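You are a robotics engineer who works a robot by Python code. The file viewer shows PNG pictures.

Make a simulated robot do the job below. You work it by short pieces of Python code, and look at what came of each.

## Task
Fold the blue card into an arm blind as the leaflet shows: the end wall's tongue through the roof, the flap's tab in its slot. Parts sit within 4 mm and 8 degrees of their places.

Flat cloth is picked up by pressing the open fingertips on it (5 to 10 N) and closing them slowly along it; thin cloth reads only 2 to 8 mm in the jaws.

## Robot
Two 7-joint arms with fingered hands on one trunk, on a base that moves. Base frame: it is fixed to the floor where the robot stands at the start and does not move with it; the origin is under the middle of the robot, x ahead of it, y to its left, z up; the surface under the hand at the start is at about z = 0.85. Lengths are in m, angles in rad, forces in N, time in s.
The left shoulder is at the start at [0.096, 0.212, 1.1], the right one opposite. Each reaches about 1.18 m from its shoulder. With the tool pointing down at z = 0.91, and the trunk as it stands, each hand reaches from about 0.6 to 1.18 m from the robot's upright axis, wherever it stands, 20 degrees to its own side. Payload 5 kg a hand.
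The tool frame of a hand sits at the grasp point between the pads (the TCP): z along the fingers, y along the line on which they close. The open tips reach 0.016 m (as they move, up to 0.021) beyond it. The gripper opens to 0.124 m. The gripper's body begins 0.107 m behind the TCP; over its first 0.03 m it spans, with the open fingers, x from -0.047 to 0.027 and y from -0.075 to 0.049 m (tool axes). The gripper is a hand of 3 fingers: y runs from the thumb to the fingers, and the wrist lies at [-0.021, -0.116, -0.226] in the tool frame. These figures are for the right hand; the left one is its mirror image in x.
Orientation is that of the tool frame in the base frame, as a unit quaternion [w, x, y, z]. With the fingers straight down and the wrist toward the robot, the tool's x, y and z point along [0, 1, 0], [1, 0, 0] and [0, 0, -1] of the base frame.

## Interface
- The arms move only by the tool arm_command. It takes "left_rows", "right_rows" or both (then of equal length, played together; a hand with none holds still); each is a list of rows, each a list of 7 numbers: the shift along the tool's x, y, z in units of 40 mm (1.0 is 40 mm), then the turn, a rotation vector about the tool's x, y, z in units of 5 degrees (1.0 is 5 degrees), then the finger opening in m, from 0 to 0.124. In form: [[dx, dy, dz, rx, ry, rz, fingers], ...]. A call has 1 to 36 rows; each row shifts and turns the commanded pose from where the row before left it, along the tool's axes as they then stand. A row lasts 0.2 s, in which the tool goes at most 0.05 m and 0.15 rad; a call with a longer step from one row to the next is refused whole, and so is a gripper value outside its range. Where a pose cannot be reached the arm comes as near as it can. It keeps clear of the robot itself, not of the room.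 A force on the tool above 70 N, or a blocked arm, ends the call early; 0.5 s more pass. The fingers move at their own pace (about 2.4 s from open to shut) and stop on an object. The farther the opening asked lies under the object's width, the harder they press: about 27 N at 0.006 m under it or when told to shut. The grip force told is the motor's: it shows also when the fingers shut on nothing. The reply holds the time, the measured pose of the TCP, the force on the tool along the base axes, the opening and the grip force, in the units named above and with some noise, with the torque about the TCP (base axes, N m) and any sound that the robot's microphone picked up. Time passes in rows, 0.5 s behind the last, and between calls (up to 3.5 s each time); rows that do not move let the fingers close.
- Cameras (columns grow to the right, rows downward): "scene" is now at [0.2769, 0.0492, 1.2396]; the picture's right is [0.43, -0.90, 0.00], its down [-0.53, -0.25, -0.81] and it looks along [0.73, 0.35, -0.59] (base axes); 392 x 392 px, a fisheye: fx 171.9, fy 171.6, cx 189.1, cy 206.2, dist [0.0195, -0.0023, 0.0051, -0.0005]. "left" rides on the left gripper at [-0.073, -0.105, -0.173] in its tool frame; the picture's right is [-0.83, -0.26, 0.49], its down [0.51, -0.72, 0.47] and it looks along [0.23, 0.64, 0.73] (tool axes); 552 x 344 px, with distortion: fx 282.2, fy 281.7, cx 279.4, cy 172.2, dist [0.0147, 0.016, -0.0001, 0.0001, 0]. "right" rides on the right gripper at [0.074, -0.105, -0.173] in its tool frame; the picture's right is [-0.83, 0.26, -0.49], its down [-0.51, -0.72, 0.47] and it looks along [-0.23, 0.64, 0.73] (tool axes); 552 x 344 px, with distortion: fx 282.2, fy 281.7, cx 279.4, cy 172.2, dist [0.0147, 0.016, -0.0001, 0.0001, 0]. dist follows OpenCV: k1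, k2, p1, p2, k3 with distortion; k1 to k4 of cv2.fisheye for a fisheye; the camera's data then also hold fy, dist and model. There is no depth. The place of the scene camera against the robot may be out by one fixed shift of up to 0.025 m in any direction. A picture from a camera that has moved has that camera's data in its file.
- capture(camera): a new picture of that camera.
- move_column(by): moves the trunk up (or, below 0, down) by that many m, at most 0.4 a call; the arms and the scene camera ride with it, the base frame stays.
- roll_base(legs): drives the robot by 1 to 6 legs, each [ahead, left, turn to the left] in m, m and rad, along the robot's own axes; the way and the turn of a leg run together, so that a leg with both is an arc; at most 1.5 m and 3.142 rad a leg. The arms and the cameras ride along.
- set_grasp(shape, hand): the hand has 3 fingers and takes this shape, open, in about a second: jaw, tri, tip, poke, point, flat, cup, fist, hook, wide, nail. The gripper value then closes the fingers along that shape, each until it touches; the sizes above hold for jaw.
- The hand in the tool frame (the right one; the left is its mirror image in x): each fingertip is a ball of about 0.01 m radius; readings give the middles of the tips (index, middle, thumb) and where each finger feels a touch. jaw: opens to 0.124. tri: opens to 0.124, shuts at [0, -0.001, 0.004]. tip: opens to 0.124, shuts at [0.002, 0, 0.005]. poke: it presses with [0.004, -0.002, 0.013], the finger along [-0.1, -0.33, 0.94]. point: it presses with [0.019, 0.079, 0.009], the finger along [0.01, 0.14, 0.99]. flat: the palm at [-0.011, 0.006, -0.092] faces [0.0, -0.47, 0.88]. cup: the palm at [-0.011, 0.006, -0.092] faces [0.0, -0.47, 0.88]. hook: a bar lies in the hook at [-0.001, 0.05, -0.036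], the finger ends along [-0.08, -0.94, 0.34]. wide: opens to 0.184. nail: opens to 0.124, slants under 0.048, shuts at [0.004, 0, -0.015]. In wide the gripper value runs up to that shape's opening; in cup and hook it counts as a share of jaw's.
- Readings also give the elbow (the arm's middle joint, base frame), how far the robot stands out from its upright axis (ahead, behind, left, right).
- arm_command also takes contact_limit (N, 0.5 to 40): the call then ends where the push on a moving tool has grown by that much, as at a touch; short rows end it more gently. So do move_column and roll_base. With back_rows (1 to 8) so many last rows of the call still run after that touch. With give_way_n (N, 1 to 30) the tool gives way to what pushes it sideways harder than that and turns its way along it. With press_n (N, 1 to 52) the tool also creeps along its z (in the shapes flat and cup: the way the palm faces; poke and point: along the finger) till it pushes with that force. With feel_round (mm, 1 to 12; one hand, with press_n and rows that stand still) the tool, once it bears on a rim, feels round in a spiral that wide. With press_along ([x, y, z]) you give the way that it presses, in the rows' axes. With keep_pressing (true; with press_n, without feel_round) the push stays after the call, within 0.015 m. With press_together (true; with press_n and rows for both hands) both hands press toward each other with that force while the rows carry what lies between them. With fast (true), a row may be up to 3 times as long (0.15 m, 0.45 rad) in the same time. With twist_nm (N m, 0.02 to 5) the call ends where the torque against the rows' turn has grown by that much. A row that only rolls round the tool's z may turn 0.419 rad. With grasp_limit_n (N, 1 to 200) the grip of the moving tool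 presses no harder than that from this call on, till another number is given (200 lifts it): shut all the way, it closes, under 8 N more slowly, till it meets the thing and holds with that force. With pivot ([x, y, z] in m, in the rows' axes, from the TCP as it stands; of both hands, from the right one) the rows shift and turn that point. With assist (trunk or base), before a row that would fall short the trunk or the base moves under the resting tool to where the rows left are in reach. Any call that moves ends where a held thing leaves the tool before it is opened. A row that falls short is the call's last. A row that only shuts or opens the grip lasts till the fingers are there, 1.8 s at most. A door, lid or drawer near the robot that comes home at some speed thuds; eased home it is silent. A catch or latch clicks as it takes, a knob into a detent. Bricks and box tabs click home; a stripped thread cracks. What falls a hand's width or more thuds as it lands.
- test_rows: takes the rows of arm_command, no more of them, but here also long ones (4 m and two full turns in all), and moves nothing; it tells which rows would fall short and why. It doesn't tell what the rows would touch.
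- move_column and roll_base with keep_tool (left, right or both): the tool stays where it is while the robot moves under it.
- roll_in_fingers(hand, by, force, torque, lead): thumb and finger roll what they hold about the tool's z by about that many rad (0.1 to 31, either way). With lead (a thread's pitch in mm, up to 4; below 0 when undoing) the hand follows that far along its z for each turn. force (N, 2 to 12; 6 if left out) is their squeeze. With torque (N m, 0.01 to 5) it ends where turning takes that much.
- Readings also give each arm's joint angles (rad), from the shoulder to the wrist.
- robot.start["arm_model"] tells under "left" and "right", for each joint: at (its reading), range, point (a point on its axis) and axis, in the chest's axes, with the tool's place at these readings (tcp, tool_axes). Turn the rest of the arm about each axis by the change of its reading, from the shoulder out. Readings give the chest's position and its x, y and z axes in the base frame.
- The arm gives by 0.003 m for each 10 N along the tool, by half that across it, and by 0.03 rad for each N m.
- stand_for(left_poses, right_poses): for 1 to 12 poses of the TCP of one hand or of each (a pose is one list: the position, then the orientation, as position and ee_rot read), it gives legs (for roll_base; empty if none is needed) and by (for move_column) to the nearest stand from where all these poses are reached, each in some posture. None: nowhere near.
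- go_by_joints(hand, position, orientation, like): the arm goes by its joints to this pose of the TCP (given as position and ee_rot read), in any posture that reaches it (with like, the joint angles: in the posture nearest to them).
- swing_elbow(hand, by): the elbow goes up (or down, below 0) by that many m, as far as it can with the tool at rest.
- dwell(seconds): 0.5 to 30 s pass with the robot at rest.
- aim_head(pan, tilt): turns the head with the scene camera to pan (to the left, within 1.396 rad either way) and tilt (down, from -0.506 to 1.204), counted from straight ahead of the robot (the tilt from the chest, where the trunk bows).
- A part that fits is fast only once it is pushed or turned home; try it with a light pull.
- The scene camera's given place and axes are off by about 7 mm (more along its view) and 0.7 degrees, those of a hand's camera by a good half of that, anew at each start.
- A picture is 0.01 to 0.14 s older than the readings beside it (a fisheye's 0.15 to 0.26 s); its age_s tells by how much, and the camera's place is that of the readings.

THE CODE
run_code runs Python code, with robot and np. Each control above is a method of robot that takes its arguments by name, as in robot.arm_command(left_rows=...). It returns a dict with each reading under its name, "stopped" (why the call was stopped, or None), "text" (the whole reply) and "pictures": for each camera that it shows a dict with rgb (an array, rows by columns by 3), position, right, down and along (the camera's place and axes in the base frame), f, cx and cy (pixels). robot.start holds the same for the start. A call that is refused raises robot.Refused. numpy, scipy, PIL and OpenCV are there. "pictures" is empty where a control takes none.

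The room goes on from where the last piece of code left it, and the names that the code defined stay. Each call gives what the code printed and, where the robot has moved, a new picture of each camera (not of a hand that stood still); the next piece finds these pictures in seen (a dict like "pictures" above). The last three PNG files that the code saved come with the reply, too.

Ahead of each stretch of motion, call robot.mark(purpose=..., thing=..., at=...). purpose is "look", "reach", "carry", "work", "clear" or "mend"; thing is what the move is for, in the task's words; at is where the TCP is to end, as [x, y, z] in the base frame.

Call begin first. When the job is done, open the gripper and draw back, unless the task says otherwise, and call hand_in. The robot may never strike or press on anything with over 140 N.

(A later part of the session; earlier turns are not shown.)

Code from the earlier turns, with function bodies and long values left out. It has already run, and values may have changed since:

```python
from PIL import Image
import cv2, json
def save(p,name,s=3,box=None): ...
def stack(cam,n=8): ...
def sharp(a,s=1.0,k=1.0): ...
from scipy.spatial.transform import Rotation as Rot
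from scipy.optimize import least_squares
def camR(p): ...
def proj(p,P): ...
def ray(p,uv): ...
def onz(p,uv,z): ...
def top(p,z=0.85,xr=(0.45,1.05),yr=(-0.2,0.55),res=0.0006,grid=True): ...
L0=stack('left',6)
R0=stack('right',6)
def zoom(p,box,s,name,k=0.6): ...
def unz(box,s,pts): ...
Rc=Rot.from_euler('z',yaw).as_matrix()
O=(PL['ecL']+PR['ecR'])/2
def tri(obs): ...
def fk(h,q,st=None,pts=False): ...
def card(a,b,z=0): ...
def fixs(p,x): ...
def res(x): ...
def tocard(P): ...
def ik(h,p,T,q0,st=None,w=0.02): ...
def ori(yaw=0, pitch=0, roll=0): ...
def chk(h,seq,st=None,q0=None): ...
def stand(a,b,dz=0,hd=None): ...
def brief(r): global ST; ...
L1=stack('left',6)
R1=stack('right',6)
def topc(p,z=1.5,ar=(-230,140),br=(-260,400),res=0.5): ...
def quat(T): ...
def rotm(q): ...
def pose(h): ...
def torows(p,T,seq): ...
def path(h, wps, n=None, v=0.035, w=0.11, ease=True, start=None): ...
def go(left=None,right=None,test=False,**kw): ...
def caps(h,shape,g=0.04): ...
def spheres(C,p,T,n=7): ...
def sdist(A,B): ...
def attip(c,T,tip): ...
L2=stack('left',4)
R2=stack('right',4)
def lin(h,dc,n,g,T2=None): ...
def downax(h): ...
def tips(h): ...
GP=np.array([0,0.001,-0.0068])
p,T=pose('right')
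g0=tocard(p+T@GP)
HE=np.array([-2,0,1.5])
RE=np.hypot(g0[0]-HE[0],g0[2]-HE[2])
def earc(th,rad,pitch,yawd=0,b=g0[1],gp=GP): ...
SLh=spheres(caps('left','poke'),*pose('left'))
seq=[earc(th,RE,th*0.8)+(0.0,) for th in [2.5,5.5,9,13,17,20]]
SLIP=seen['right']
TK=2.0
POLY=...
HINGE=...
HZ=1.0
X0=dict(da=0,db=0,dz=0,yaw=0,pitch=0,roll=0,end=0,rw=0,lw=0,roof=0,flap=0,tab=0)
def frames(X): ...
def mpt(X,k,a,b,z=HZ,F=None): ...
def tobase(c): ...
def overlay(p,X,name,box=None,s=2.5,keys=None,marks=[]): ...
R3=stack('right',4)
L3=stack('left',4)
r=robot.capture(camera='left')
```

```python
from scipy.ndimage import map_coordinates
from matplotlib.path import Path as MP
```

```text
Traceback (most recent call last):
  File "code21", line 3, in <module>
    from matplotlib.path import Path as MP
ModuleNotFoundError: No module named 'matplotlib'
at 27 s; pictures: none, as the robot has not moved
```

```python
from scipy.ndimage import map_coordinates
def isHinge(k,A,B):
    for kk,(par,pt,ax) in HINGE.items():
        if k in (kk,par):
            if kk=='end' and abs(A[0]-pt[0])<.1 and abs(B[0]-pt[0])<.1: return True
            if kk!='end' and abs(A[1]-pt[1])<.1 and abs(B[1]-pt[1])<.1: return True
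    return False
def samples(step=4,hinges=False):
    out=[]
    for k in POLY:
        for j,poly in enumerate(POLY[k]):
            P=np.array(poly,float);area=np.sum(P[:,0]*np.roll(P[:,1],-1)-P[:,1]*np.roll(P[:,0],-1))
            for i in range(len(P)):
                A,B=P[i],P[(i+1)%len(P)];L=np.linalg.norm(B-A)
                hg=isHinge(k,A,B)
                if L<5 or (hg and not hinges): continue
                t=(B-A)/L;nrm=np.array([t[1],-t[0]])*np.sign(area)*(1 if j==0 else -1)
                n=max(1,int((L-4)/step))
                for s in (np.arange(n)+0.5)/n: out.append((k,A+t*(2+(L-4)*s),t,nrm))
    return out
def blueness(p):
    a=p.get('f32',p['rgb']).astype(float);return (a[...,2]-a[...,0]),a.mean(2)
def silpt(F,k,ab,nrm,cam):
    # the edge point that forms the outline against the background
    R,t=F[k];P=R@np.array([ab[0],ab[1],HZ])+t;v=cam-P;nz=R[:,2];no=R[:,:2]@nrm
    s=np.sign(v@nz)*(-1 if v@no>0 else 1)
    return HZ+s*TK/2
def findedges(p,X,rng=8,keys=None,hinges=False,mask=None):
    F=frames(X);bl,lum=blueness(p);cam=tocard(p['position']);H,W=bl.shape;obs=[]
    for k,ab,t,nrm in samples(hinges=hinges):
        if keys is not None and k not in keys: continue
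        z=silpt(F,k,ab,nrm,cam)
        u=proj(p,tobase([mpt(X,k,*ab,z,F),mpt(X,k,*(ab+t),z,F),mpt(X,k,*(ab+nrm),z,F)]))
        if not np.all(np.isfinite(u)) or not(3<u[0,0]<W-4 and 3<u[0,1]<H-4): continue
        tt=u[1]-u[0];tt/=np.linalg.norm(tt);n=np.array([tt[1],-tt[0]]);n*=np.sign(n@(u[2]-u[0]))
        s=np.arange(-rng-3,rng+3.01,0.25);q=u[0]+s[:,None]*n
        def smp(im): return np.mean([map_coordinates(im,[(q+d*tt)[:,1],(q+d*tt)[:,0]],order=1,mode='nearest') for d in(-1,0,1)],0)
        b=smp(bl);l=smp(lum)
        best=None
        for i in range(12,len(s)-12):
            if b[i-12:i-8].mean()>25 and b[i+7:i+12].mean()<2 and l[i+7:i+12].mean()>l[i-12:i-8].mean()*0.95:
                red=l-b*0.45
                lo=red[i-8:i+1].min();hi=red[i+7:i+12].mean();mid=(lo+hi)/2
                if red[i]<=mid<red[i+1] and hi-lo>20:
                    e=s[i]+0.25*(mid-red[i])/(red[i+1]-red[i])
                    if best is None or abs(e)<abs(best): best=e
        if best is not None:
            pt=u[0]+best*n
            if mask is None or mask(pt): obs.append((k,ab,z,pt,n))
    return obs
CAL={'left':np.zeros(6),'right':np.zeros(6)}
def calp(p,x):
    q=dict(p);R=camR(p);R2=Rot.from_rotvec(x[3:6]).as_matrix().T@R
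    q['right'],q['down'],q['along']=R2;q['position']=np.array(p['position'])+R.T@x[:3];return q
def eres(p,X,obs):
    if not obs: return np.zeros(0)
    F=frames(X);u=proj(p,tobase([mpt(X,k,*ab,z,F) for k,ab,z,_,_ in obs]))
    return np.array([(u[i]-o[3])@o[4] for i,o in enumerate(obs)])
def fit(pics,X,free,rngs=(10,5,3),keys=None,hinges=False,prior=0.02,verbose=True):
    X=dict(X)
    for rng in rngs:
        OB=[findedges(p,X,rng,keys,hinges) for p in pics];x0=np.array([X[k] for k in free],float)
        def f(x):
            Y=dict(X);Y.update(zip(free,x));return np.concatenate([eres(p,Y,ob) for p,ob in zip(pics,OB)]+[prior*(x-x0)])
        o=least_squares(f,x0,loss='soft_l1',f_scale=0.5);X.update(zip(free,map(float,o.x)))
    if verbose: print({k:round(X[k],2) for k in free},'n',[len(b) for b in OB],'med',round(np.median(abs(o.fun)),2))
    return X
for nm,p in [('L0',L0),('R0',R0),('L1',L1),('R1',R1),('L2',L2),('R2',R2)]:
    print(nm,end=' ');fit([p],X0,['da','db','yaw'])
X1=fit([R3,L3],dict(X0,da=-8,end=3),['da','db','yaw','end'])
overlay(R3,X1,'a.png',(0,170,400,344),3.3);overlay(L3,X1,'b.png')
```

```text
L0 {'da': -0.9, 'db': 0.26, 'yaw': 0.13} n [172] med 0.48
R0 {'da': 3.38, 'db': 0.44, 'yaw': -0.1} n [125] med 0.08
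L1 {'da': 0.89, 'db': 1.43, 'yaw': 0.23} n [223] med 0.2
R1 {'da': -0.92, 'db': 0.05, 'yaw': 0.12} n [237] med 0.11
L2 {'da': 0.62, 'db': 2.32, 'yaw': -0.1} n [158] med 0.32
R2 {'da': 3.3, 'db': -0.89, 'yaw': 0.33} n [96] med 0.2
{'da': -6.82, 'db': 1.73, 'yaw': -0.35, 'end': 0.9} n [81, 154] med 0.48
at 27 s; pictures: a.png, b.png
```

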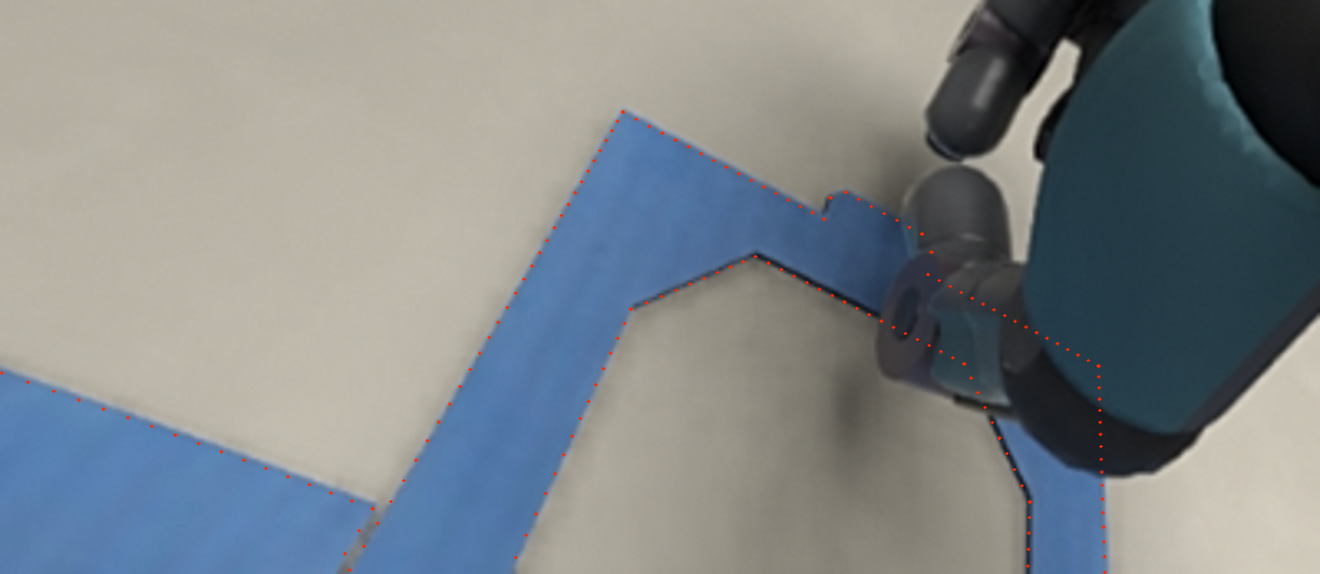

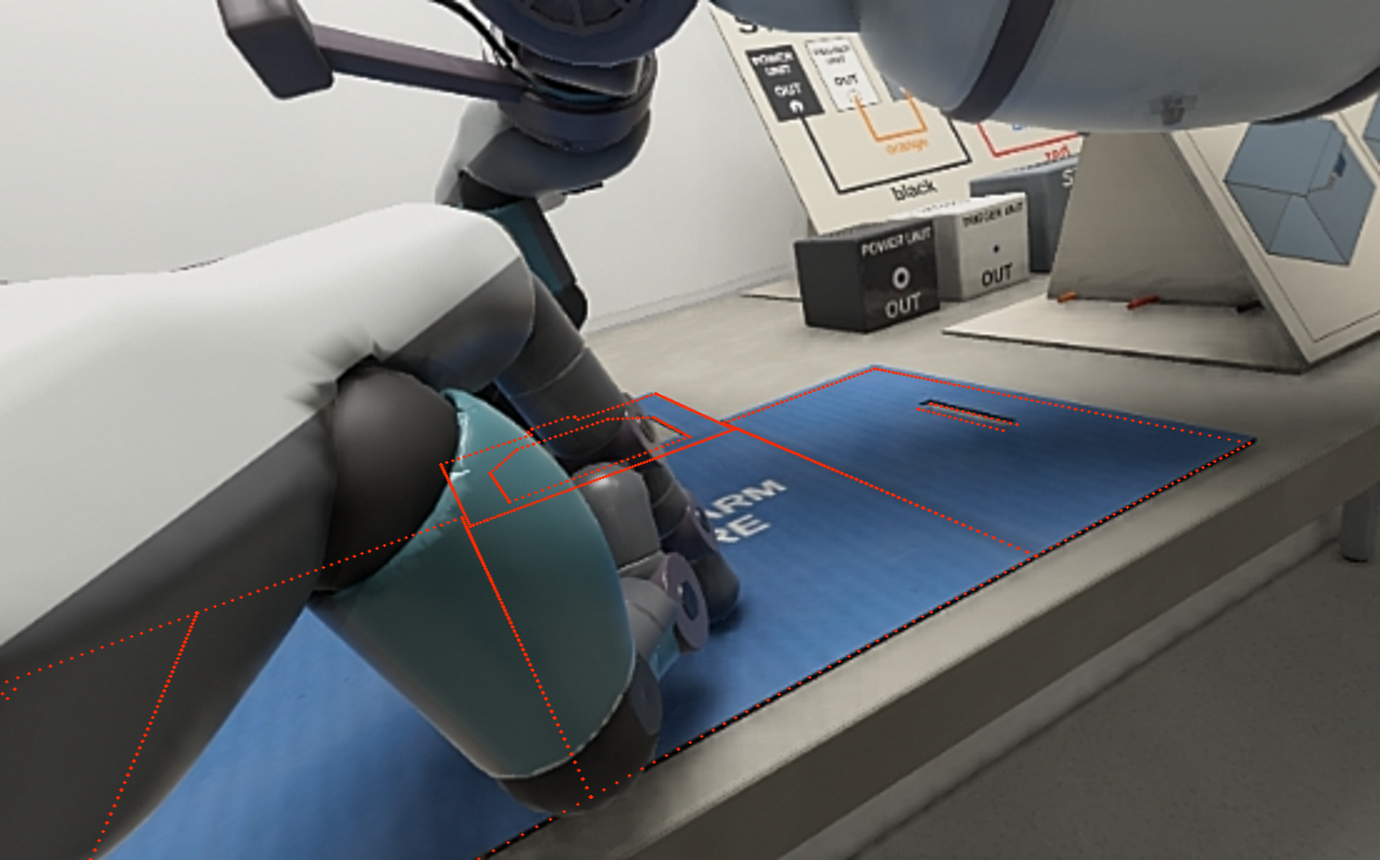

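```python
r=robot.dwell(seconds=0.5);brief(r);print(tips('left'),tips('right'))
sets=[('left',L0,0),('right',R0,0),('left',L1,1),('right',R1,1),('left',L2,1),('right',R2,1)]
def unpack(x):
    return dict(left=x[0:6],right=x[6:12]),[dict(X0,da=x[12]+x[16],db=x[13]+x[17],yaw=x[14]+x[18],dz=x[15]),dict(X0,da=x[12],db=x[13],yaw=x[14],dz=x[15])]
x=np.zeros(19)
for rng in (6,3):
    C,XX=unpack(x);OB=[findedges(calp(p,C[h]),XX[j],rng) for h,p,j in sets]
    def f(x):
        C,XX=unpack(x)
        return np.concatenate([eres(calp(p,C[h]),XX[j],ob)*0.25 for (h,p,j),ob in zip(sets,OB)]+[x[:12]/np.array([.003,.003,.004,.007,.007,.007]*2)*0.3,[(x[15]-0.5)/0.7*0.3],x[16:19]/np.array([2,2,0.2])*0.3])
    o=least_squares(f,x,x_scale=np.array([.003]*12+[1]*7),loss='soft_l1',f_scale=0.3);x=o.x
print(np.round(x[:12].reshape(2,6),4),np.round(x[12:],2),np.median(abs(o.fun))*4)
CAL,XX=unpack(x)
def cs(h,n=4):
    p=stack(h,n);return calp(p,CAL[h]) if h!='scene' else p
R3=cs('right');L3=cs('left')
X1=fit([R3,L3],dict(XX[1],da=-8,end=3),['da','db','yaw','end'])
fit([R3],X1,['da','db','yaw','end']);fit([L3],X1,['da','db','yaw'])
overlay(R3,X1,'a.png',(0,170,400,344),3.3,marks=tips('right'));overlay(L3,X1,'b.png',marks=tips('left'))
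```

```text
t 27.4 stopped: None
  left card [-141.9   22.8   14.3] F [ 1.7 -0.2 10. ] gap 0.0004 grip 0.1 q [ 1.12  0.6  -0.58  2.18  0.56 -0.91  0.73]
  right card [91.4 -1.6 29.3] F [-1.  -0.2 -0.4] gap 0.0001 grip 4.7 q [ 1.87  0.46 -1.19  1.54  0.5  -1.28  1.03]
  | left_mean force: [1.02, -2.37, 9.72]
  | left_still pressing with: 8
  | left_fingertips: [[-0.0066, -0.008, -0.0005], [0.0129, -0.0052, -0.0564], [-0.0086, -0.0053, -0.0502]]
  | left_touch: [[0.0011, -0.0085, 0.0098], -, -]
  | right_mean force: [0.3, -0.2, 0.14]
  | right_fingertips: [[0.0066, 0.0077, -0.0139], [-0.0125, -0.0044, -0.0557], [0.0023, -0.0105, -0.0162]]
[[-151.7   19.7   13.1]
 [-158.1   65.4   50.3]
 [-166.2   44.8   53.7]] [[ 95.    5.   44.8]
 [ 71.7 -14.2  81.6]
 [ 76.8   0.7  42. ]]
[[ 0.0002  0.0004  0.0038  0.0021  0.     -0.0026]
 [-0.0038  0.0011 -0.0013  0.0079  0.0052  0.0018]] [ 1.75  2.98 -0.02  0.74  1.48 -1.8   0.55] 0.26855965954443706
{'da': -6.75, 'db': 3.67, 'yaw': 0.6, 'end': -0.18} n [88, 158] med 0.45
{'da': -7.84, 'db': 5.12, 'yaw': 0.03, 'end': 0.24} n [86] med 0.12
{'da': -5.75, 'db': 3.28, 'yaw': 0.04} n [159] med 0.27
at 27 s; pictures: scene, right, a.png, b.png
```

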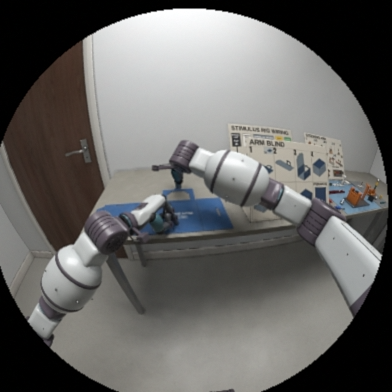

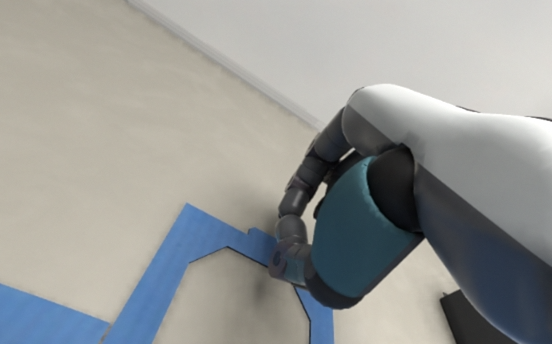

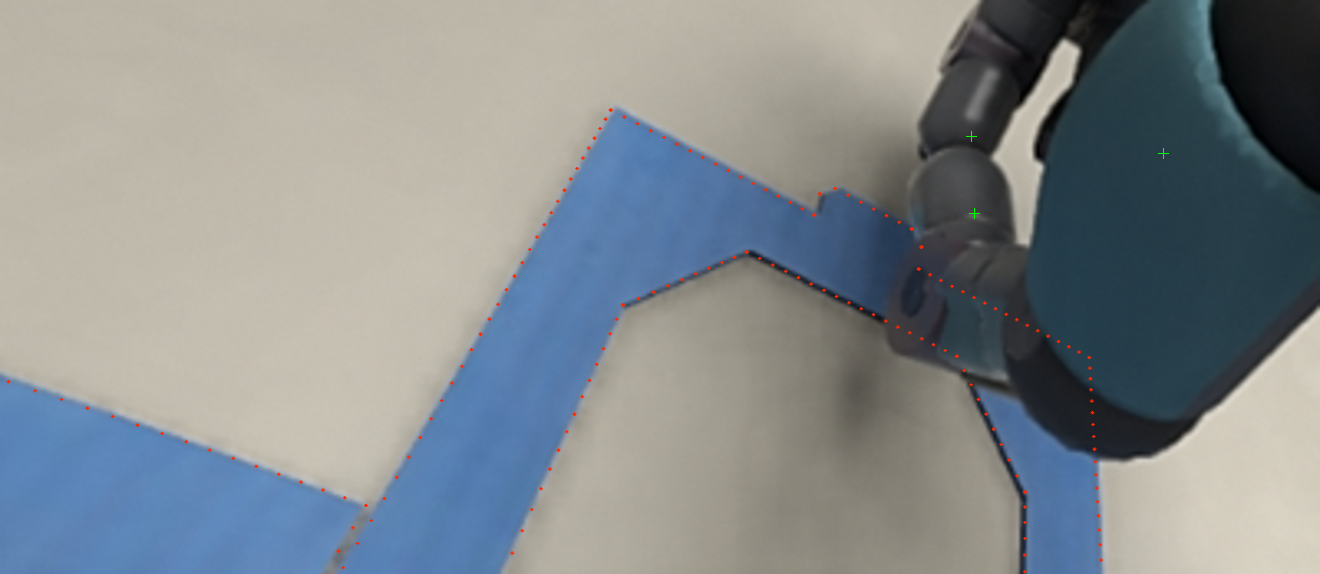

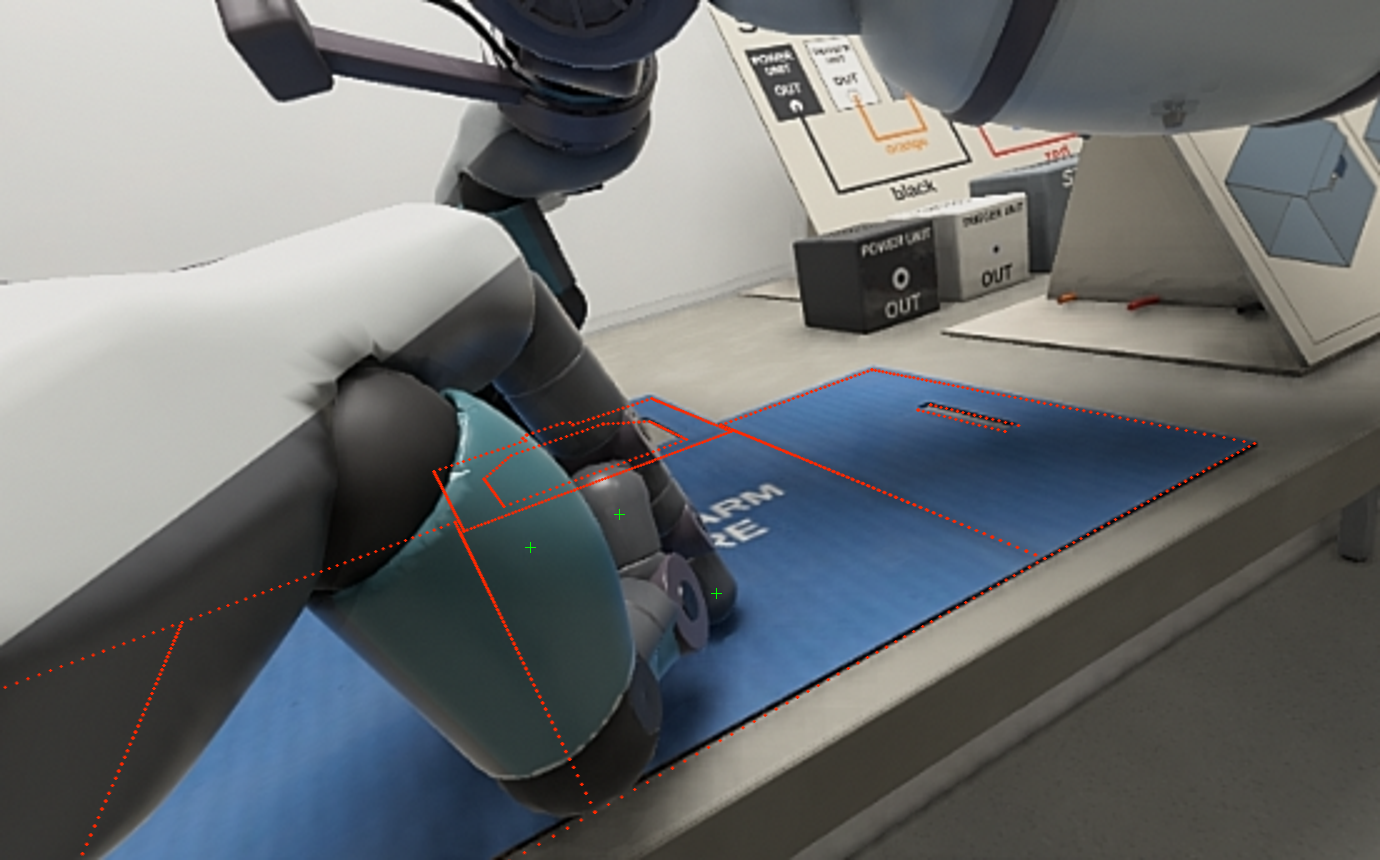

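```python
X1=dict(X1,da=-6.5,db=4,yaw=0.1,end=0)
TIPL=np.array([-0.005,0.001,0.0036]);FD=np.array([0.1,-0.33,0.94])
HE=mpt(X1,'floor',-2,0);print(HE)
RS=[spheres(caps('right','nail',0.025),*earc(th,98.7,pi,b=4)) for th,pi in [(20,20),(35,28),(50,30)]]
RS2=spheres(caps('right','nail'),attip((-50,4,92),ori(30,-5,0),np.array([0,0.03,-0.015])),ori(30,-5,0))
out=[]
for ha in (-135,-120):
 for hb in (-15,10,35):
  for yw in (-10,-30,-50,-70):
   for pi in (25,33,40):
    for ro in (0,-12,-25):
        T=ori(yw,pi,ro);p=attip((ha,hb,12),T,TIPL);SL=spheres(caps('left','poke'),p,T)
        cs_=tocard(SL[:,:3]);on=cs_[:,0]>-215-SL[:,3]*1000;low=(cs_[:,2]-SL[:,3]*1000);low[35:42]=999
        out.append((round(1000*min(sdist(SL,S) for S in RS)),round(1000*sdist(SL,RS2)),ha,hb,yw,pi,ro,round(low[on].min()),round(np.degrees(np.arccos(-(T@FD)[2]/np.linalg.norm(FD))))))
for lim in (16,23,30,40):
    print(lim,sorted([o for o in out if o[-1]<=lim and o[-2]>8],key=lambda o:-min(o[0],o[1]))[:4])
```

```text
[-8.50013403  4.1535889   1.73840324]
16 [(25, 29, -135, 10, -10, 33, 0, 18, 15), (24, 23, -135, -15, -10, 33, -12, 19, 15), (23, 39, -135, 10, -10, 33, -12, 19, 15), (23, 59, -135, 35, -10, 33, -12, 19, 15)]
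23 [(36, 38, -135, 10, -10, 40, 0, 9, 21), (35, 44, -135, 10, -10, 40, -12, 9, 21), (35, 63, -135, 35, -10, 40, -12, 9, 21), (32, 55, -135, 35, -10, 40, 0, 9, 21)]
30 [(38, 52, -135, 10, -10, 40, -25, 9, 28), (36, 38, -135, 10, -10, 40, 0, 9, 21), (36, 70, -135, 35, -10, 40, -25, 9, 28), (44, 35, -135, -15, -10, 40, -25, 9, 28)]
40 [(38, 52, -135, 10, -10, 40, -25, 9, 28), (36, 38, -135, 10, -10, 40, 0, 9, 21), (36, 70, -135, 35, -10, 40, -25, 9, 28), (44, 35, -135, -15, -10, 40, -25, 9, 28)]
at 27 s; pictures: none, as the robot has not moved
```

```python
TH=ori(-15,35,-12);GL=0.03
p,T=pose('left')
pl=attip((-130,20,12+5),TH,TIPL)
sl=path('left',[(p+[0,0,0.010],T,GL),(pl+[0,0,0.004],TH,GL),(pl,TH,GL)],n=8)
sr=path('right',[(card(90.5,0.5,5),ori(0,0,0),0.045)],n=8)
robot.mark(purpose="mend", thing="end wall (new grip)", at=card(90.5,0.5,-4).tolist())
r=go(sl,sr);print(tips('left'),tips('right'))
```

```text
t 29.5 stopped: None
  left card [-133.5   25.3   15.1] F [-0.1  0.3  0. ] gap 0.0004 grip 0.0 q [ 1.1   0.46 -0.63  2.25  0.09 -1.18  0.82]
  right card [91.8 -0.2  4.1] F [0.7 0.3 0.4] gap 0.0439 grip 0.0 q [ 1.91  0.37 -1.15  1.35  0.75 -1.38  0.86]
  | left_fingertips: [[-0.0046, 0.0005, 0.0039], [0.0129, -0.0052, -0.0564], [-0.0078, -0.0038, -0.0499]]
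  | right_fingertips: [[0.0027, 0.0334, -0.0135], [-0.014, -0.0036, -0.0563], [0.0036, -0.0332, -0.0153]]
  | left joints allow a turn about the tool's z of: [5.411, -1.571]
  | right joints allow a turn about the tool's z of: [1.745, -1.745]
[[-132.3   19.7   13.2]
 [-162.8   55.6   55. ]
 [-163.7   33.9   54.8]] [[125.2   2.4  17.5]
 [ 88.3 -14.2  60.4]
 [ 58.6   3.5  19.5]]
at 30 s; pictures: scene, right, left
```

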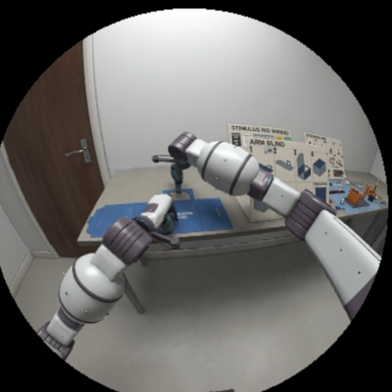

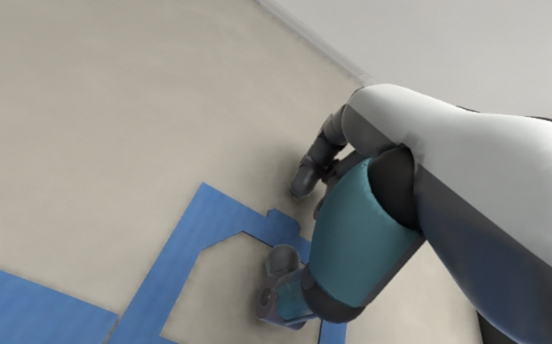

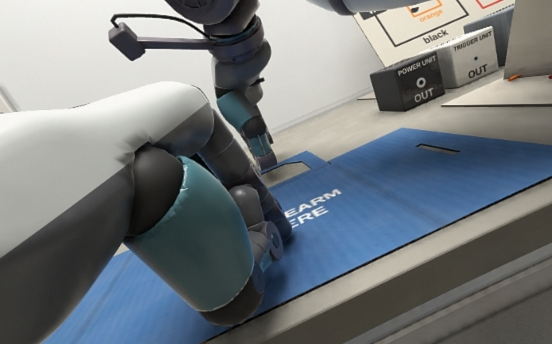

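```python
GL=0.124
robot.mark(purpose="work", thing="blue card's floor (hold down)", at=(pose('left')[0]-[0,0,0.003]).tolist())
s=lin('left',(0,0,-2),2,GL)
r=go(left=s+[s[-1]]*3,press_n=10,press_along=downax('left'),keep_pressing=True)
robot.mark(purpose="reach", thing="end wall", at=card(91,0,-4).tolist())
r=go(right=lin('right',(-0.5,0.5,-11),4,0.045),contact_limit=2.5)
print(tips('left'),tips('right'))
R3=cs('right');L3=cs('left')
X1=fit([R3,L3],X1,['da','db','yaw','end']);fit([R3],X1,['da','db','yaw'])
overlay(R3,X1,'a.png',(150,140,360,344),5,marks=tips('right'))
```

```text
t 30.7 stopped: None
  left card [-134.8   26.1   11. ] F [-0.4 -0.6 10.1] gap 0.0004 grip 0.0 q [ 1.09  0.46 -0.63  2.25  0.09 -1.17  0.82]
  right card [91.1  1.5  4.8] F [ 0.6 -0.2 -1. ] gap 0.0439 grip 0.0 q [ 1.91  0.37 -1.15  1.35  0.75 -1.38  0.86]
  | left_mean force: [-0.41, -0.35, 10.23]
  | left_still pressing with: 10
  | left_fingertips: [[-0.0047, 0.002, 0.0043], [0.0129, -0.0052, -0.0564], [-0.0081, -0.0052, -0.0493]]
  | left_touch: [[-0.0031, -0.0024, 0.0105], -, -]
  | right_mean force: [0.02, -0.13, 0.14]
  | right_fingertips: [[0.0027, 0.0334, -0.0135], [-0.014, -0.0036, -0.0563], [0.0036, -0.0332, -0.0153]]
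  | left joints allow a turn about the tool's z of: [5.411, -1.745]
t 32.3 stopped: stopped in row 4 (right hand): the force on the tool changed by as much as was asked; the commanded pose now lies on the row's line, as far along as the tool got
  left card [-134.1   26.    11.2] F [ 0.3  0.5 10.1] gap 0.0004 grip 0.0 q [ 1.09  0.46 -0.63  2.24  0.08 -1.17  0.82]
  right card [90.6  1.2 -3. ] F [0.1 0.  1.3] gap 0.0442 grip 0.1 q [ 1.9   0.38 -1.17  1.34  0.75 -1.36  0.87]
  | left_still pressing with: 10
  | left_fingertips: [[-0.0043, 0.0032, 0.0042], [0.0129, -0.0052, -0.0564], [-0.0083, -0.0037, -0.0498]]
  | left_touch: [[0.0002, 0.0032, 0.0132], -, -]
  | right_fingertips: [[0.0027, 0.0323, -0.0135], [-0.014, -0.0036, -0.0563], [0.0036, -0.0332, -0.0153]]
  | right_touch: [[0.0081, 0.0279, -0.0044], -, -]
  | right joints allow a turn about the tool's z of: [1.745, -1.745]
  | stopped in row 4 (right hand): the force on the tool changed by as much as was asked; the commanded pose now lies on the row's line, as far along as the tool got
[[-130.4   20.3   10.5]
 [-163.7   56.3   50.9]
 [-164.6   34.1   50.8]] [[123.    3.9  10.5]
 [ 87.1 -12.7  53.3]
 [ 57.5   4.9  12.3]]
{'da': -8.59, 'db': 4.98, 'yaw': 0.18, 'end': 0.35} n [85, 174] med 0.39
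{'da': -8.84, 'db': 5.76, 'yaw': -0.03} n [86] med 0.09
at 32 s; pictures: scene, right, left, a.png
```

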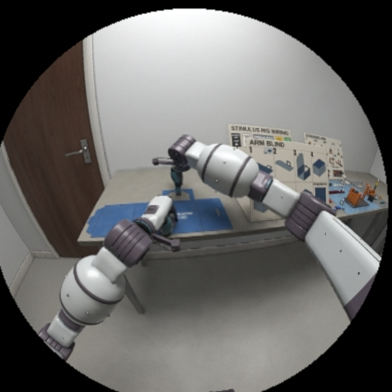

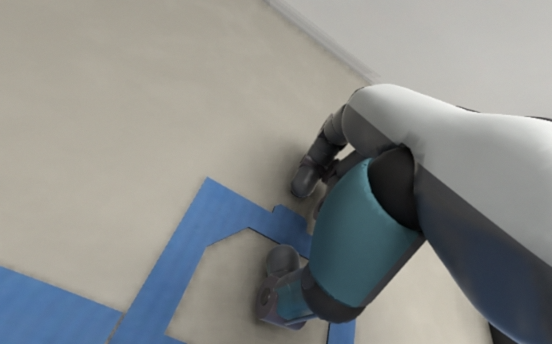

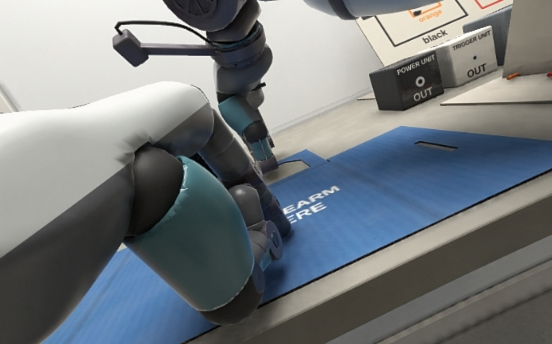

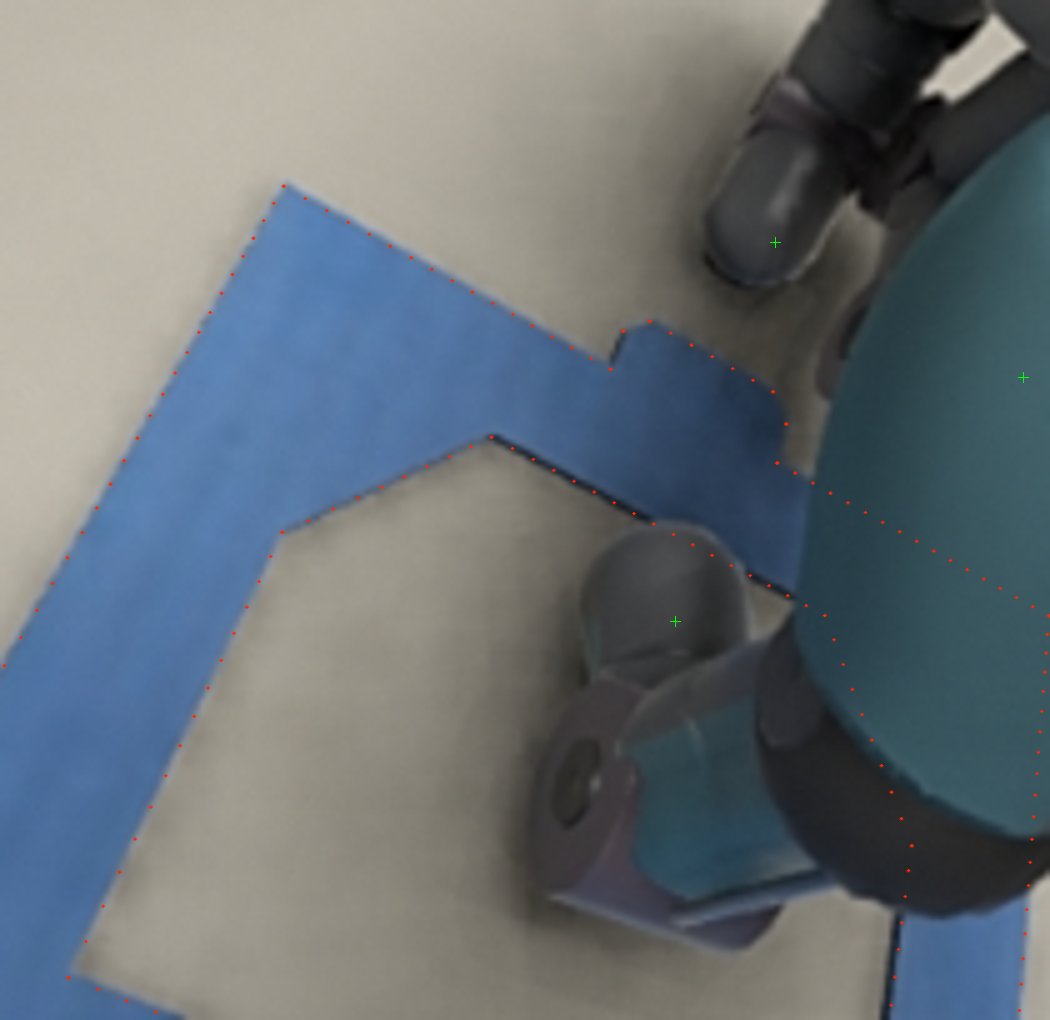

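```python
robot.mark(purpose="work", thing="end wall (nails under its top bar)", at=card(88,1,-5).tolist())
s=lin('right',(-2.5,0.5,-1),2,0.045,ori(0,1.5,0))
r=go(right=s+[s[-1]]*3,press_n=3.5)
print(tips('right'))
if all(k!='-' for k in [r['text'].split('right_touch: ')[1].split('\n')[0].strip(' ]')[-1]]):
    s=lin('right',(0,0,0),7,0.0)
    r=go(right=s,press_n=3.5,grasp_limit_n=7)
    print(tips('right'))
R3=cs('right');L3=cs('left');zoom(R3,(220,140,360,300),7,'a.png');zoom(L3,(220,100,360,210),7,'b.png')
```

```text
t 33.5 stopped: None
  left card [-133.7   25.8   11.2] F [ 1.6 -1.3 11.5] gap 0.0004 grip 0.0 q [ 1.09  0.46 -0.63  2.24  0.08 -1.17  0.82]
  right card [87.3  2.5 -4.5] F [-0.7  0.7  3.1] gap 0.0451 grip 0.1 q [ 1.89  0.39 -1.17  1.38  0.72 -1.35  0.89]
  | left_mean force: [1.4, -0.91, 10.79]
  | left_still pressing with: 10
  | left_fingertips: [[-0.0046, 0.0018, 0.0037], [0.0129, -0.0052, -0.0564], [-0.0083, -0.0037, -0.0498]]
  | left_touch: [[0.0009, 0.0029, 0.0118], -, -]
  | right_mean force: [0.07, -0.76, 2.94]
  | right_fingertips: [[0.0029, 0.0332, -0.0149], [-0.014, -0.0036, -0.0563], [0.0036, -0.0332, -0.0153]]
  | right_touch: [-, -, [0.0024, -0.033, -0.0057]]
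  | right joints allow a turn about the tool's z of: [1.92, -1.92]
[[120.1   5.4  11.3]
 [ 82.1 -11.6  51.7]
 [ 53.7   6.    9.9]]
t 35.7 stopped: None
  left card [-133.9   25.9   11.1] F [ 1.1 -0.3 10.6] gap 0.0004 grip 0.0 q [ 1.09  0.46 -0.63  2.24  0.08 -1.17  0.82]
  right card [87.6  3.4 -4.6] F [ 0.5 -0.8  3.2] gap 0.0246 grip 6.8 q [ 1.89  0.39 -1.17  1.37  0.72 -1.35  0.89]
  | left_mean force: [2.08, -1.25, 10.56]
  | left_still pressing with: 10
  | left_fingertips: [[-0.0043, 0.0009, 0.0039], [0.0129, -0.0052, -0.0564], [-0.0077, -0.0045, -0.0496]]
  | left_touch: [[-0.0011, -0.0013, 0.0108], -, -]
  | right_mean force: [-0.04, -0.12, 3.08]
  | right_fingertips: [[0.0054, 0.0216, -0.0151], [-0.0136, -0.0049, -0.0627], [0.0034, -0.023, -0.0166]]
  | right_touch: [[0.002, 0.0158, -0.0072], -, [-0.001, -0.0154, -0.0069]]
  | right joints allow a turn about the tool's z of: [1.745, -1.92]
[[108.7   8.8  11.1]
 [ 80.9 -10.3  57.9]
 [ 64.1   6.7  11.3]]
at 36 s; pictures: scene, right, a.png, b.png
```

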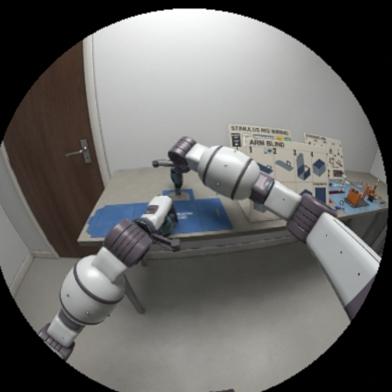

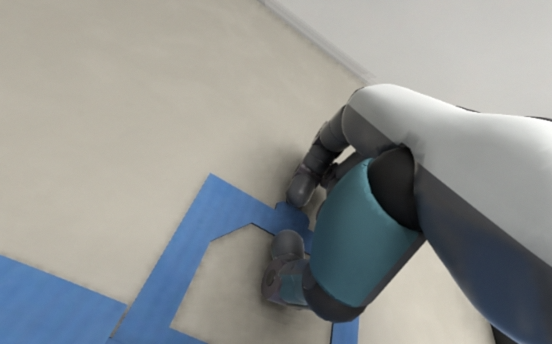

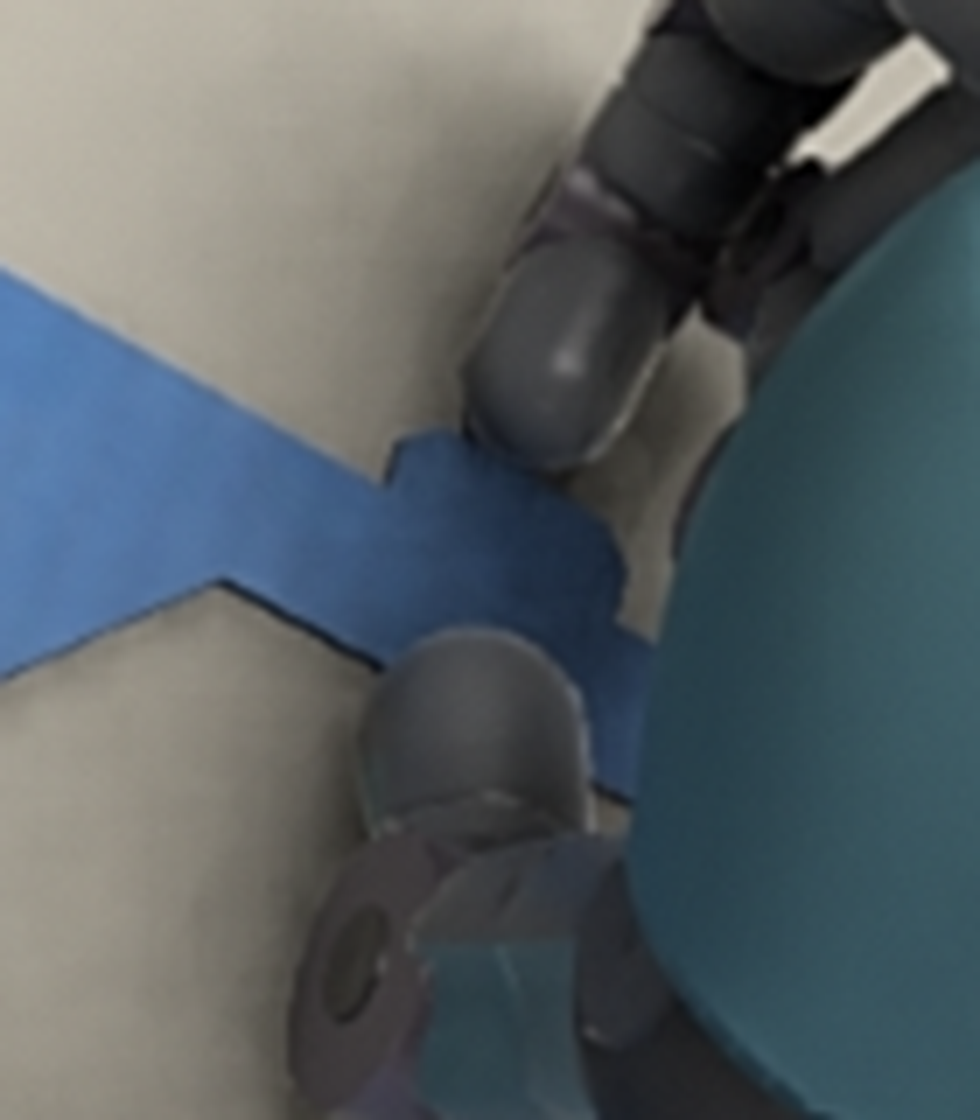

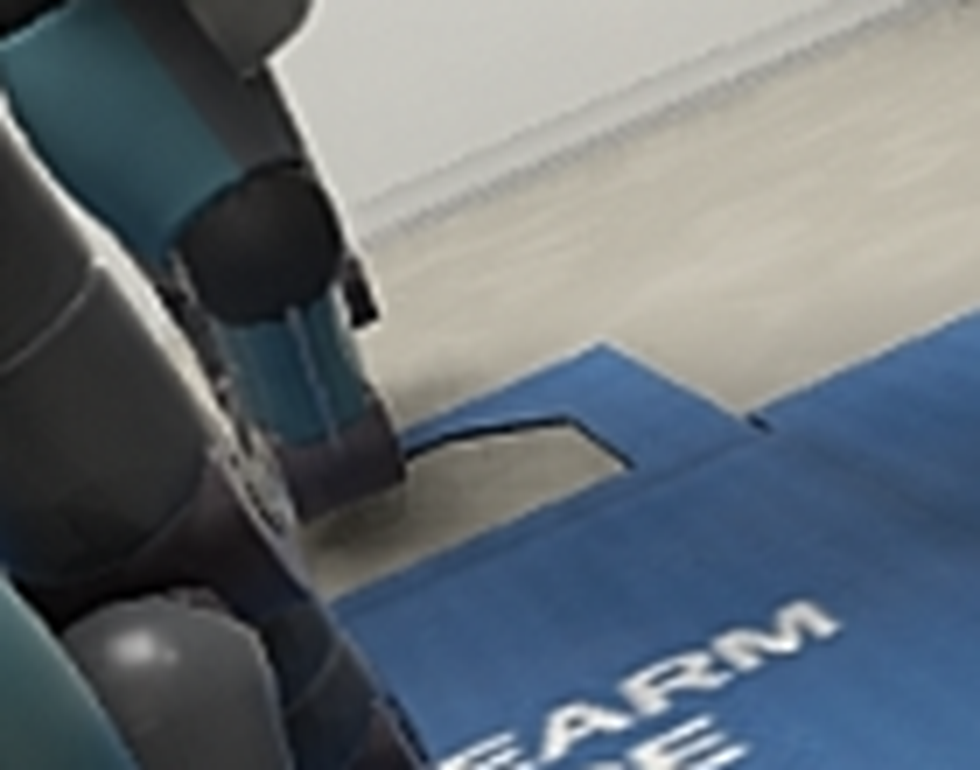

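```python
X1=fit([R3,L3],X1,['da','db','yaw','end'])
GP=np.array([0,0.0002,-0.007]);p,T=pose('right');g0=tocard(p+T@GP);print(g0)
HE=np.array([g0[0]-99.1,0,1.7]);RE=99.1;B0=g0[1]
def earc(th,rad,pitch,yawd=0,b=None,gp=None):
    t=np.radians(th);T=ori(yawd,pitch,0);return attip((HE[0]+rad*np.cos(t),B0 if b is None else b,HE[2]+rad*np.sin(t)),T,GP if gp is None else gp),T
seq=[earc(th,RE,1.5+th)+(0.0,) for th in [2.5,5,8,11,13]]
robot.mark(purpose="work", thing="end wall (fold up)", at=seq[-1][0].tolist())
r=go(right=seq+[seq[-1]]*3)
R3=cs('right');L3=cs('left')
X2=fit([R3,L3],dict(X1,end=12),['da','db','yaw','end','pitch','dz'])
overlay(R3,X2,'a.png',(0,120,400,344),3.3);overlay(L3,X2,'b.png',(200,80,552,344),3.7)
```

```text
{'da': -8.33, 'db': 5.17, 'yaw': -0.09, 'end': 0.49} n [81, 175] med 0.34
[87.5649237   3.387293    2.40285354]
t 38.1 stopped: None
  left card [-133.7   26.2   11.7] F [ 0.6 -0.   9.7] gap 0.0004 grip 0.0 q [ 1.09  0.46 -0.63  2.24  0.09 -1.17  0.82]
  right card [87.2  2.3 13.3] F [-2.1 -0.8 -0.3] gap 0.0234 grip 6.6 q [ 1.85  0.45 -1.18  1.54  0.5  -1.28  1.01]
  | left_mean force: [0.8, 0.09, 9.75]
  | left_still pressing with: 10
  | left_fingertips: [[-0.0051, 0.0008, 0.0043], [0.0129, -0.0052, -0.0564], [-0.0082, -0.0041, -0.0498]]
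  | left_touch: [[0.0009, 0.0011, 0.0115], -, -]
  | right_mean force: [-0.07, -0.84, -0.28]
  | right_fingertips: [[0.0056, 0.0221, -0.0139], [-0.0132, -0.0027, -0.0723], [0.0027, -0.0223, -0.0164]]
  | right_touch: [[-0.0011, 0.0149, -0.0062], -, [-0.0017, -0.0139, -0.0067]]
  | right joints allow a turn about the tool's z of: [2.443, -2.618]
{'da': -9.66, 'db': 6.55, 'yaw': -0.05, 'end': 9.9, 'pitch': 0.2, 'dz': 2.34} n [63, 170] med 0.27
at 38 s; pictures: scene, right, a.png, b.png
```

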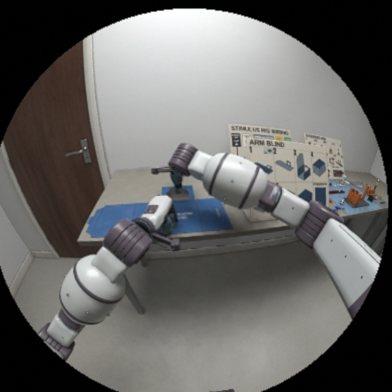

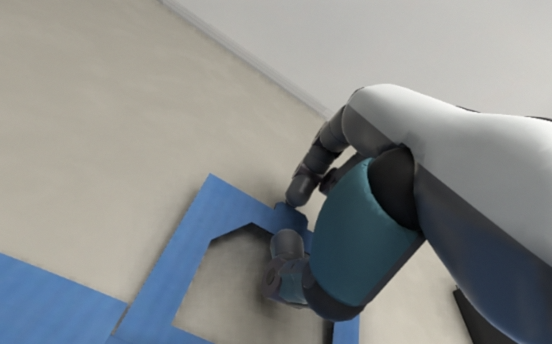

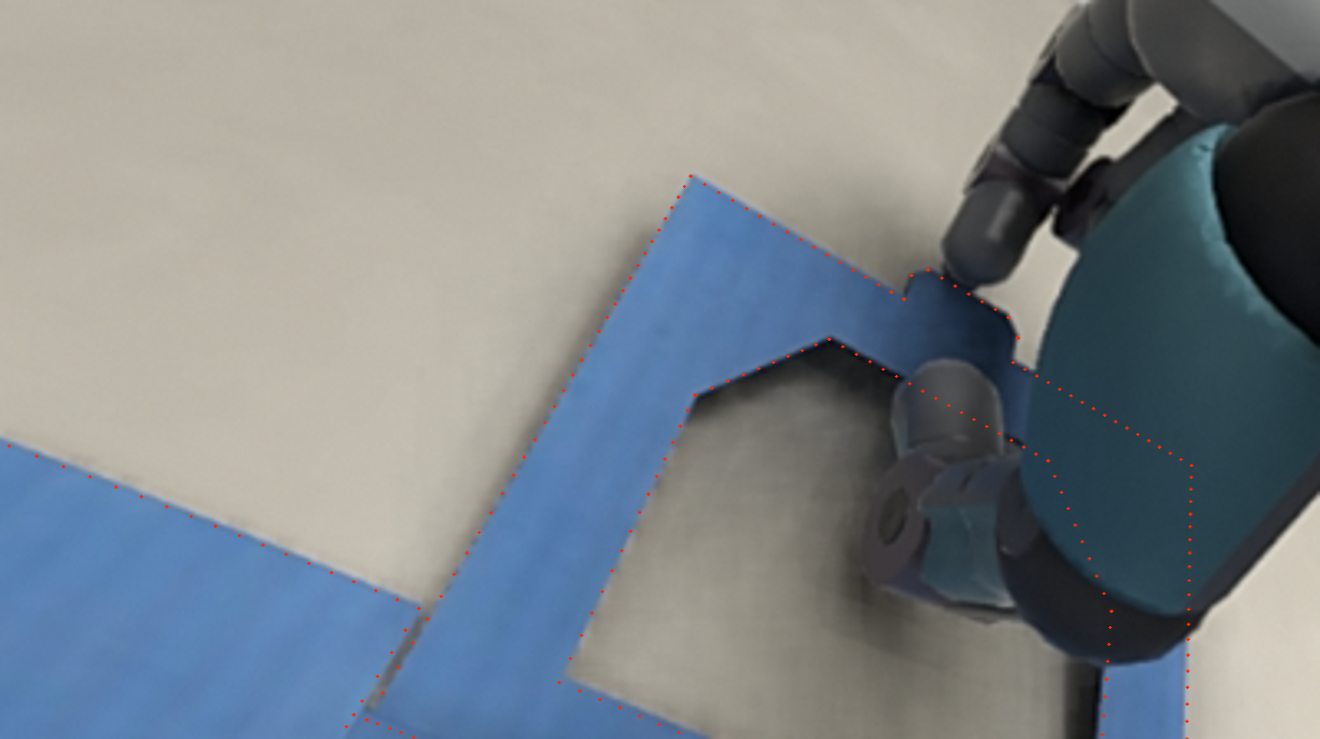

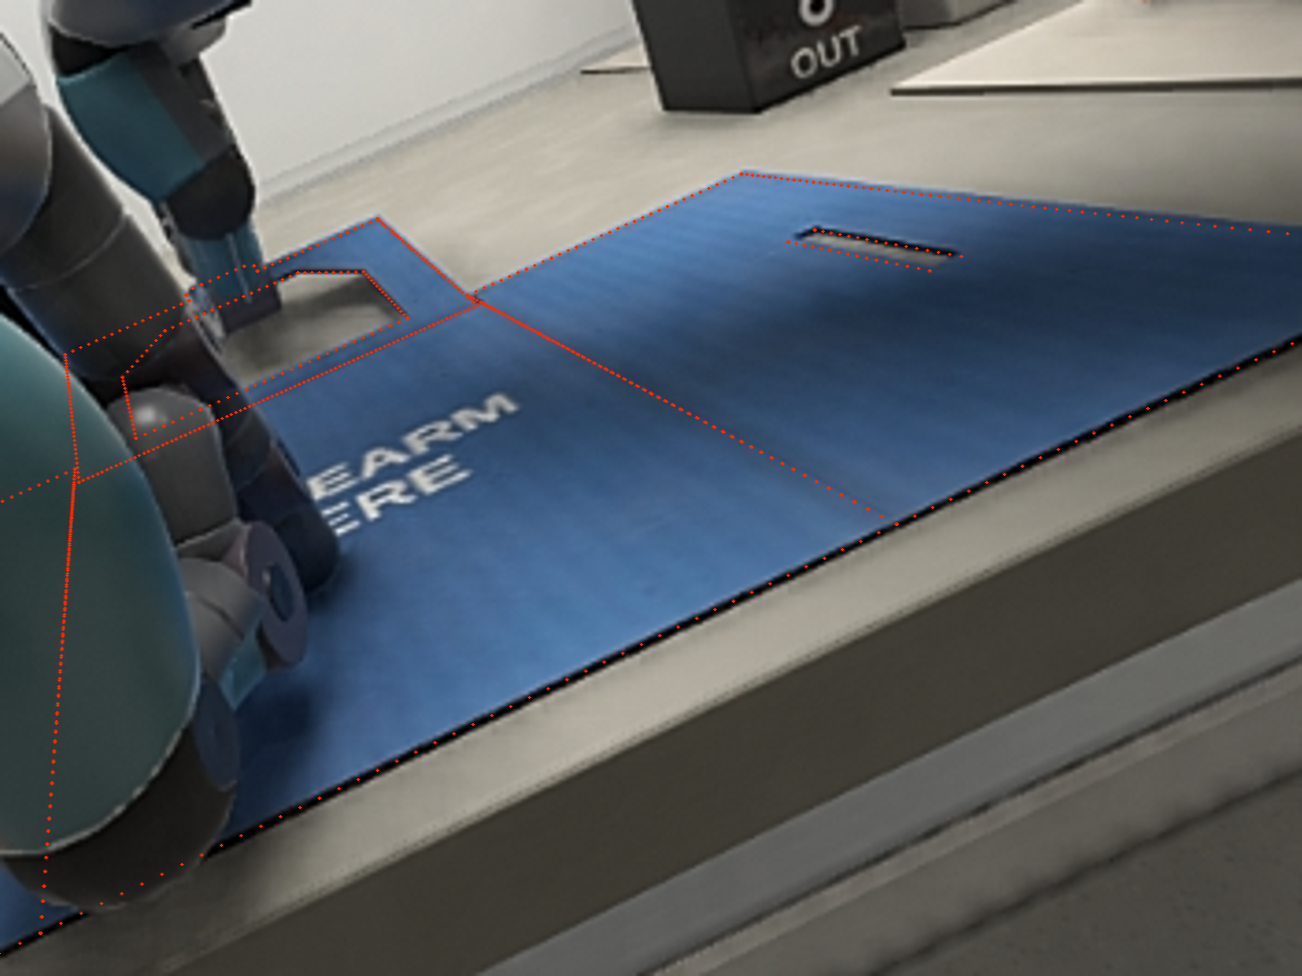

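```python
p,T=pose('right');g=tocard(p+T@GP);th0=np.degrees(np.arctan2(g[2]-HE[2],g[0]-HE[0]));rad=np.hypot(g[2]-HE[2],g[0]-HE[0]);print(g,th0,rad)
B0=g[1]
SLh=spheres(caps('left','poke'),*pose('left'))
pl=[(15,16.5),(20,20.5),(25,24.5),(30,28),(35,31),(39,33),(42,34)]
print([round(1000*sdist(SLh,spheres(caps('right','nail',0.025),*earc(th,rad,pi)))) for th,pi in pl])
seq=[earc(th,rad,pi)+(0.0,) for th,pi in pl]
robot.mark(purpose="work", thing="end wall (fold up)", at=seq[-1][0].tolist())
r=go(right=seq+[seq[-1]]*2)
R3=cs('right');L3=cs('left')
X2=fit([R3,L3],dict(X1,end=42),['da','db','yaw','end'])
overlay(R3,X2,'a.png',(0,120,400,344),3.3);overlay(L3,X2,'b.png',(100,0,552,344),2.8)
```

```text
[85.69203525  2.31190095 20.12791683] 10.73223713149422 98.95806859259667
[58, 47, 35, 25, 16, 10, 7]
t 39.9 stopped: stopped in row 8 (right hand): the held thing left the tool; the commanded pose is now the measured one
  left card [-133.7   26.2   11.7] F [ 0.8 -0.5  9.7] gap 0.0004 grip 0.0 q [ 1.09  0.46 -0.63  2.25  0.08 -1.17  0.82]
  right card [69.   3.  58.4] F [-0.5 -0.2 -0.6] gap 0.0157 grip 7.4 q [ 1.81  0.52 -1.21  1.74  0.17 -1.24  1.2 ]
  | left_still pressing with: 10
  | left_fingertips: [[-0.0051, 0.0008, 0.0043], [0.0129, -0.0052, -0.0564], [-0.0082, -0.0041, -0.0498]]
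  | left_touch: [[0.0006, 0.0004, 0.0121], -, -]
  | right_fingertips: [[0.006, 0.0146, -0.0159], [-0.0132, -0.0027, -0.0723], [0.003, -0.0151, -0.0186]]
  | right joints allow a turn about the tool's z of: [0.873, -4.014]
  | stopped in row 8 (right hand): the held thing left the tool; the commanded pose is now the measured one
{'da': -8.04, 'db': 3.78, 'yaw': 0.42, 'end': 11.66} n [68, 162] med 0.3
at 41 s; pictures: scene, right, a.png, b.png
```

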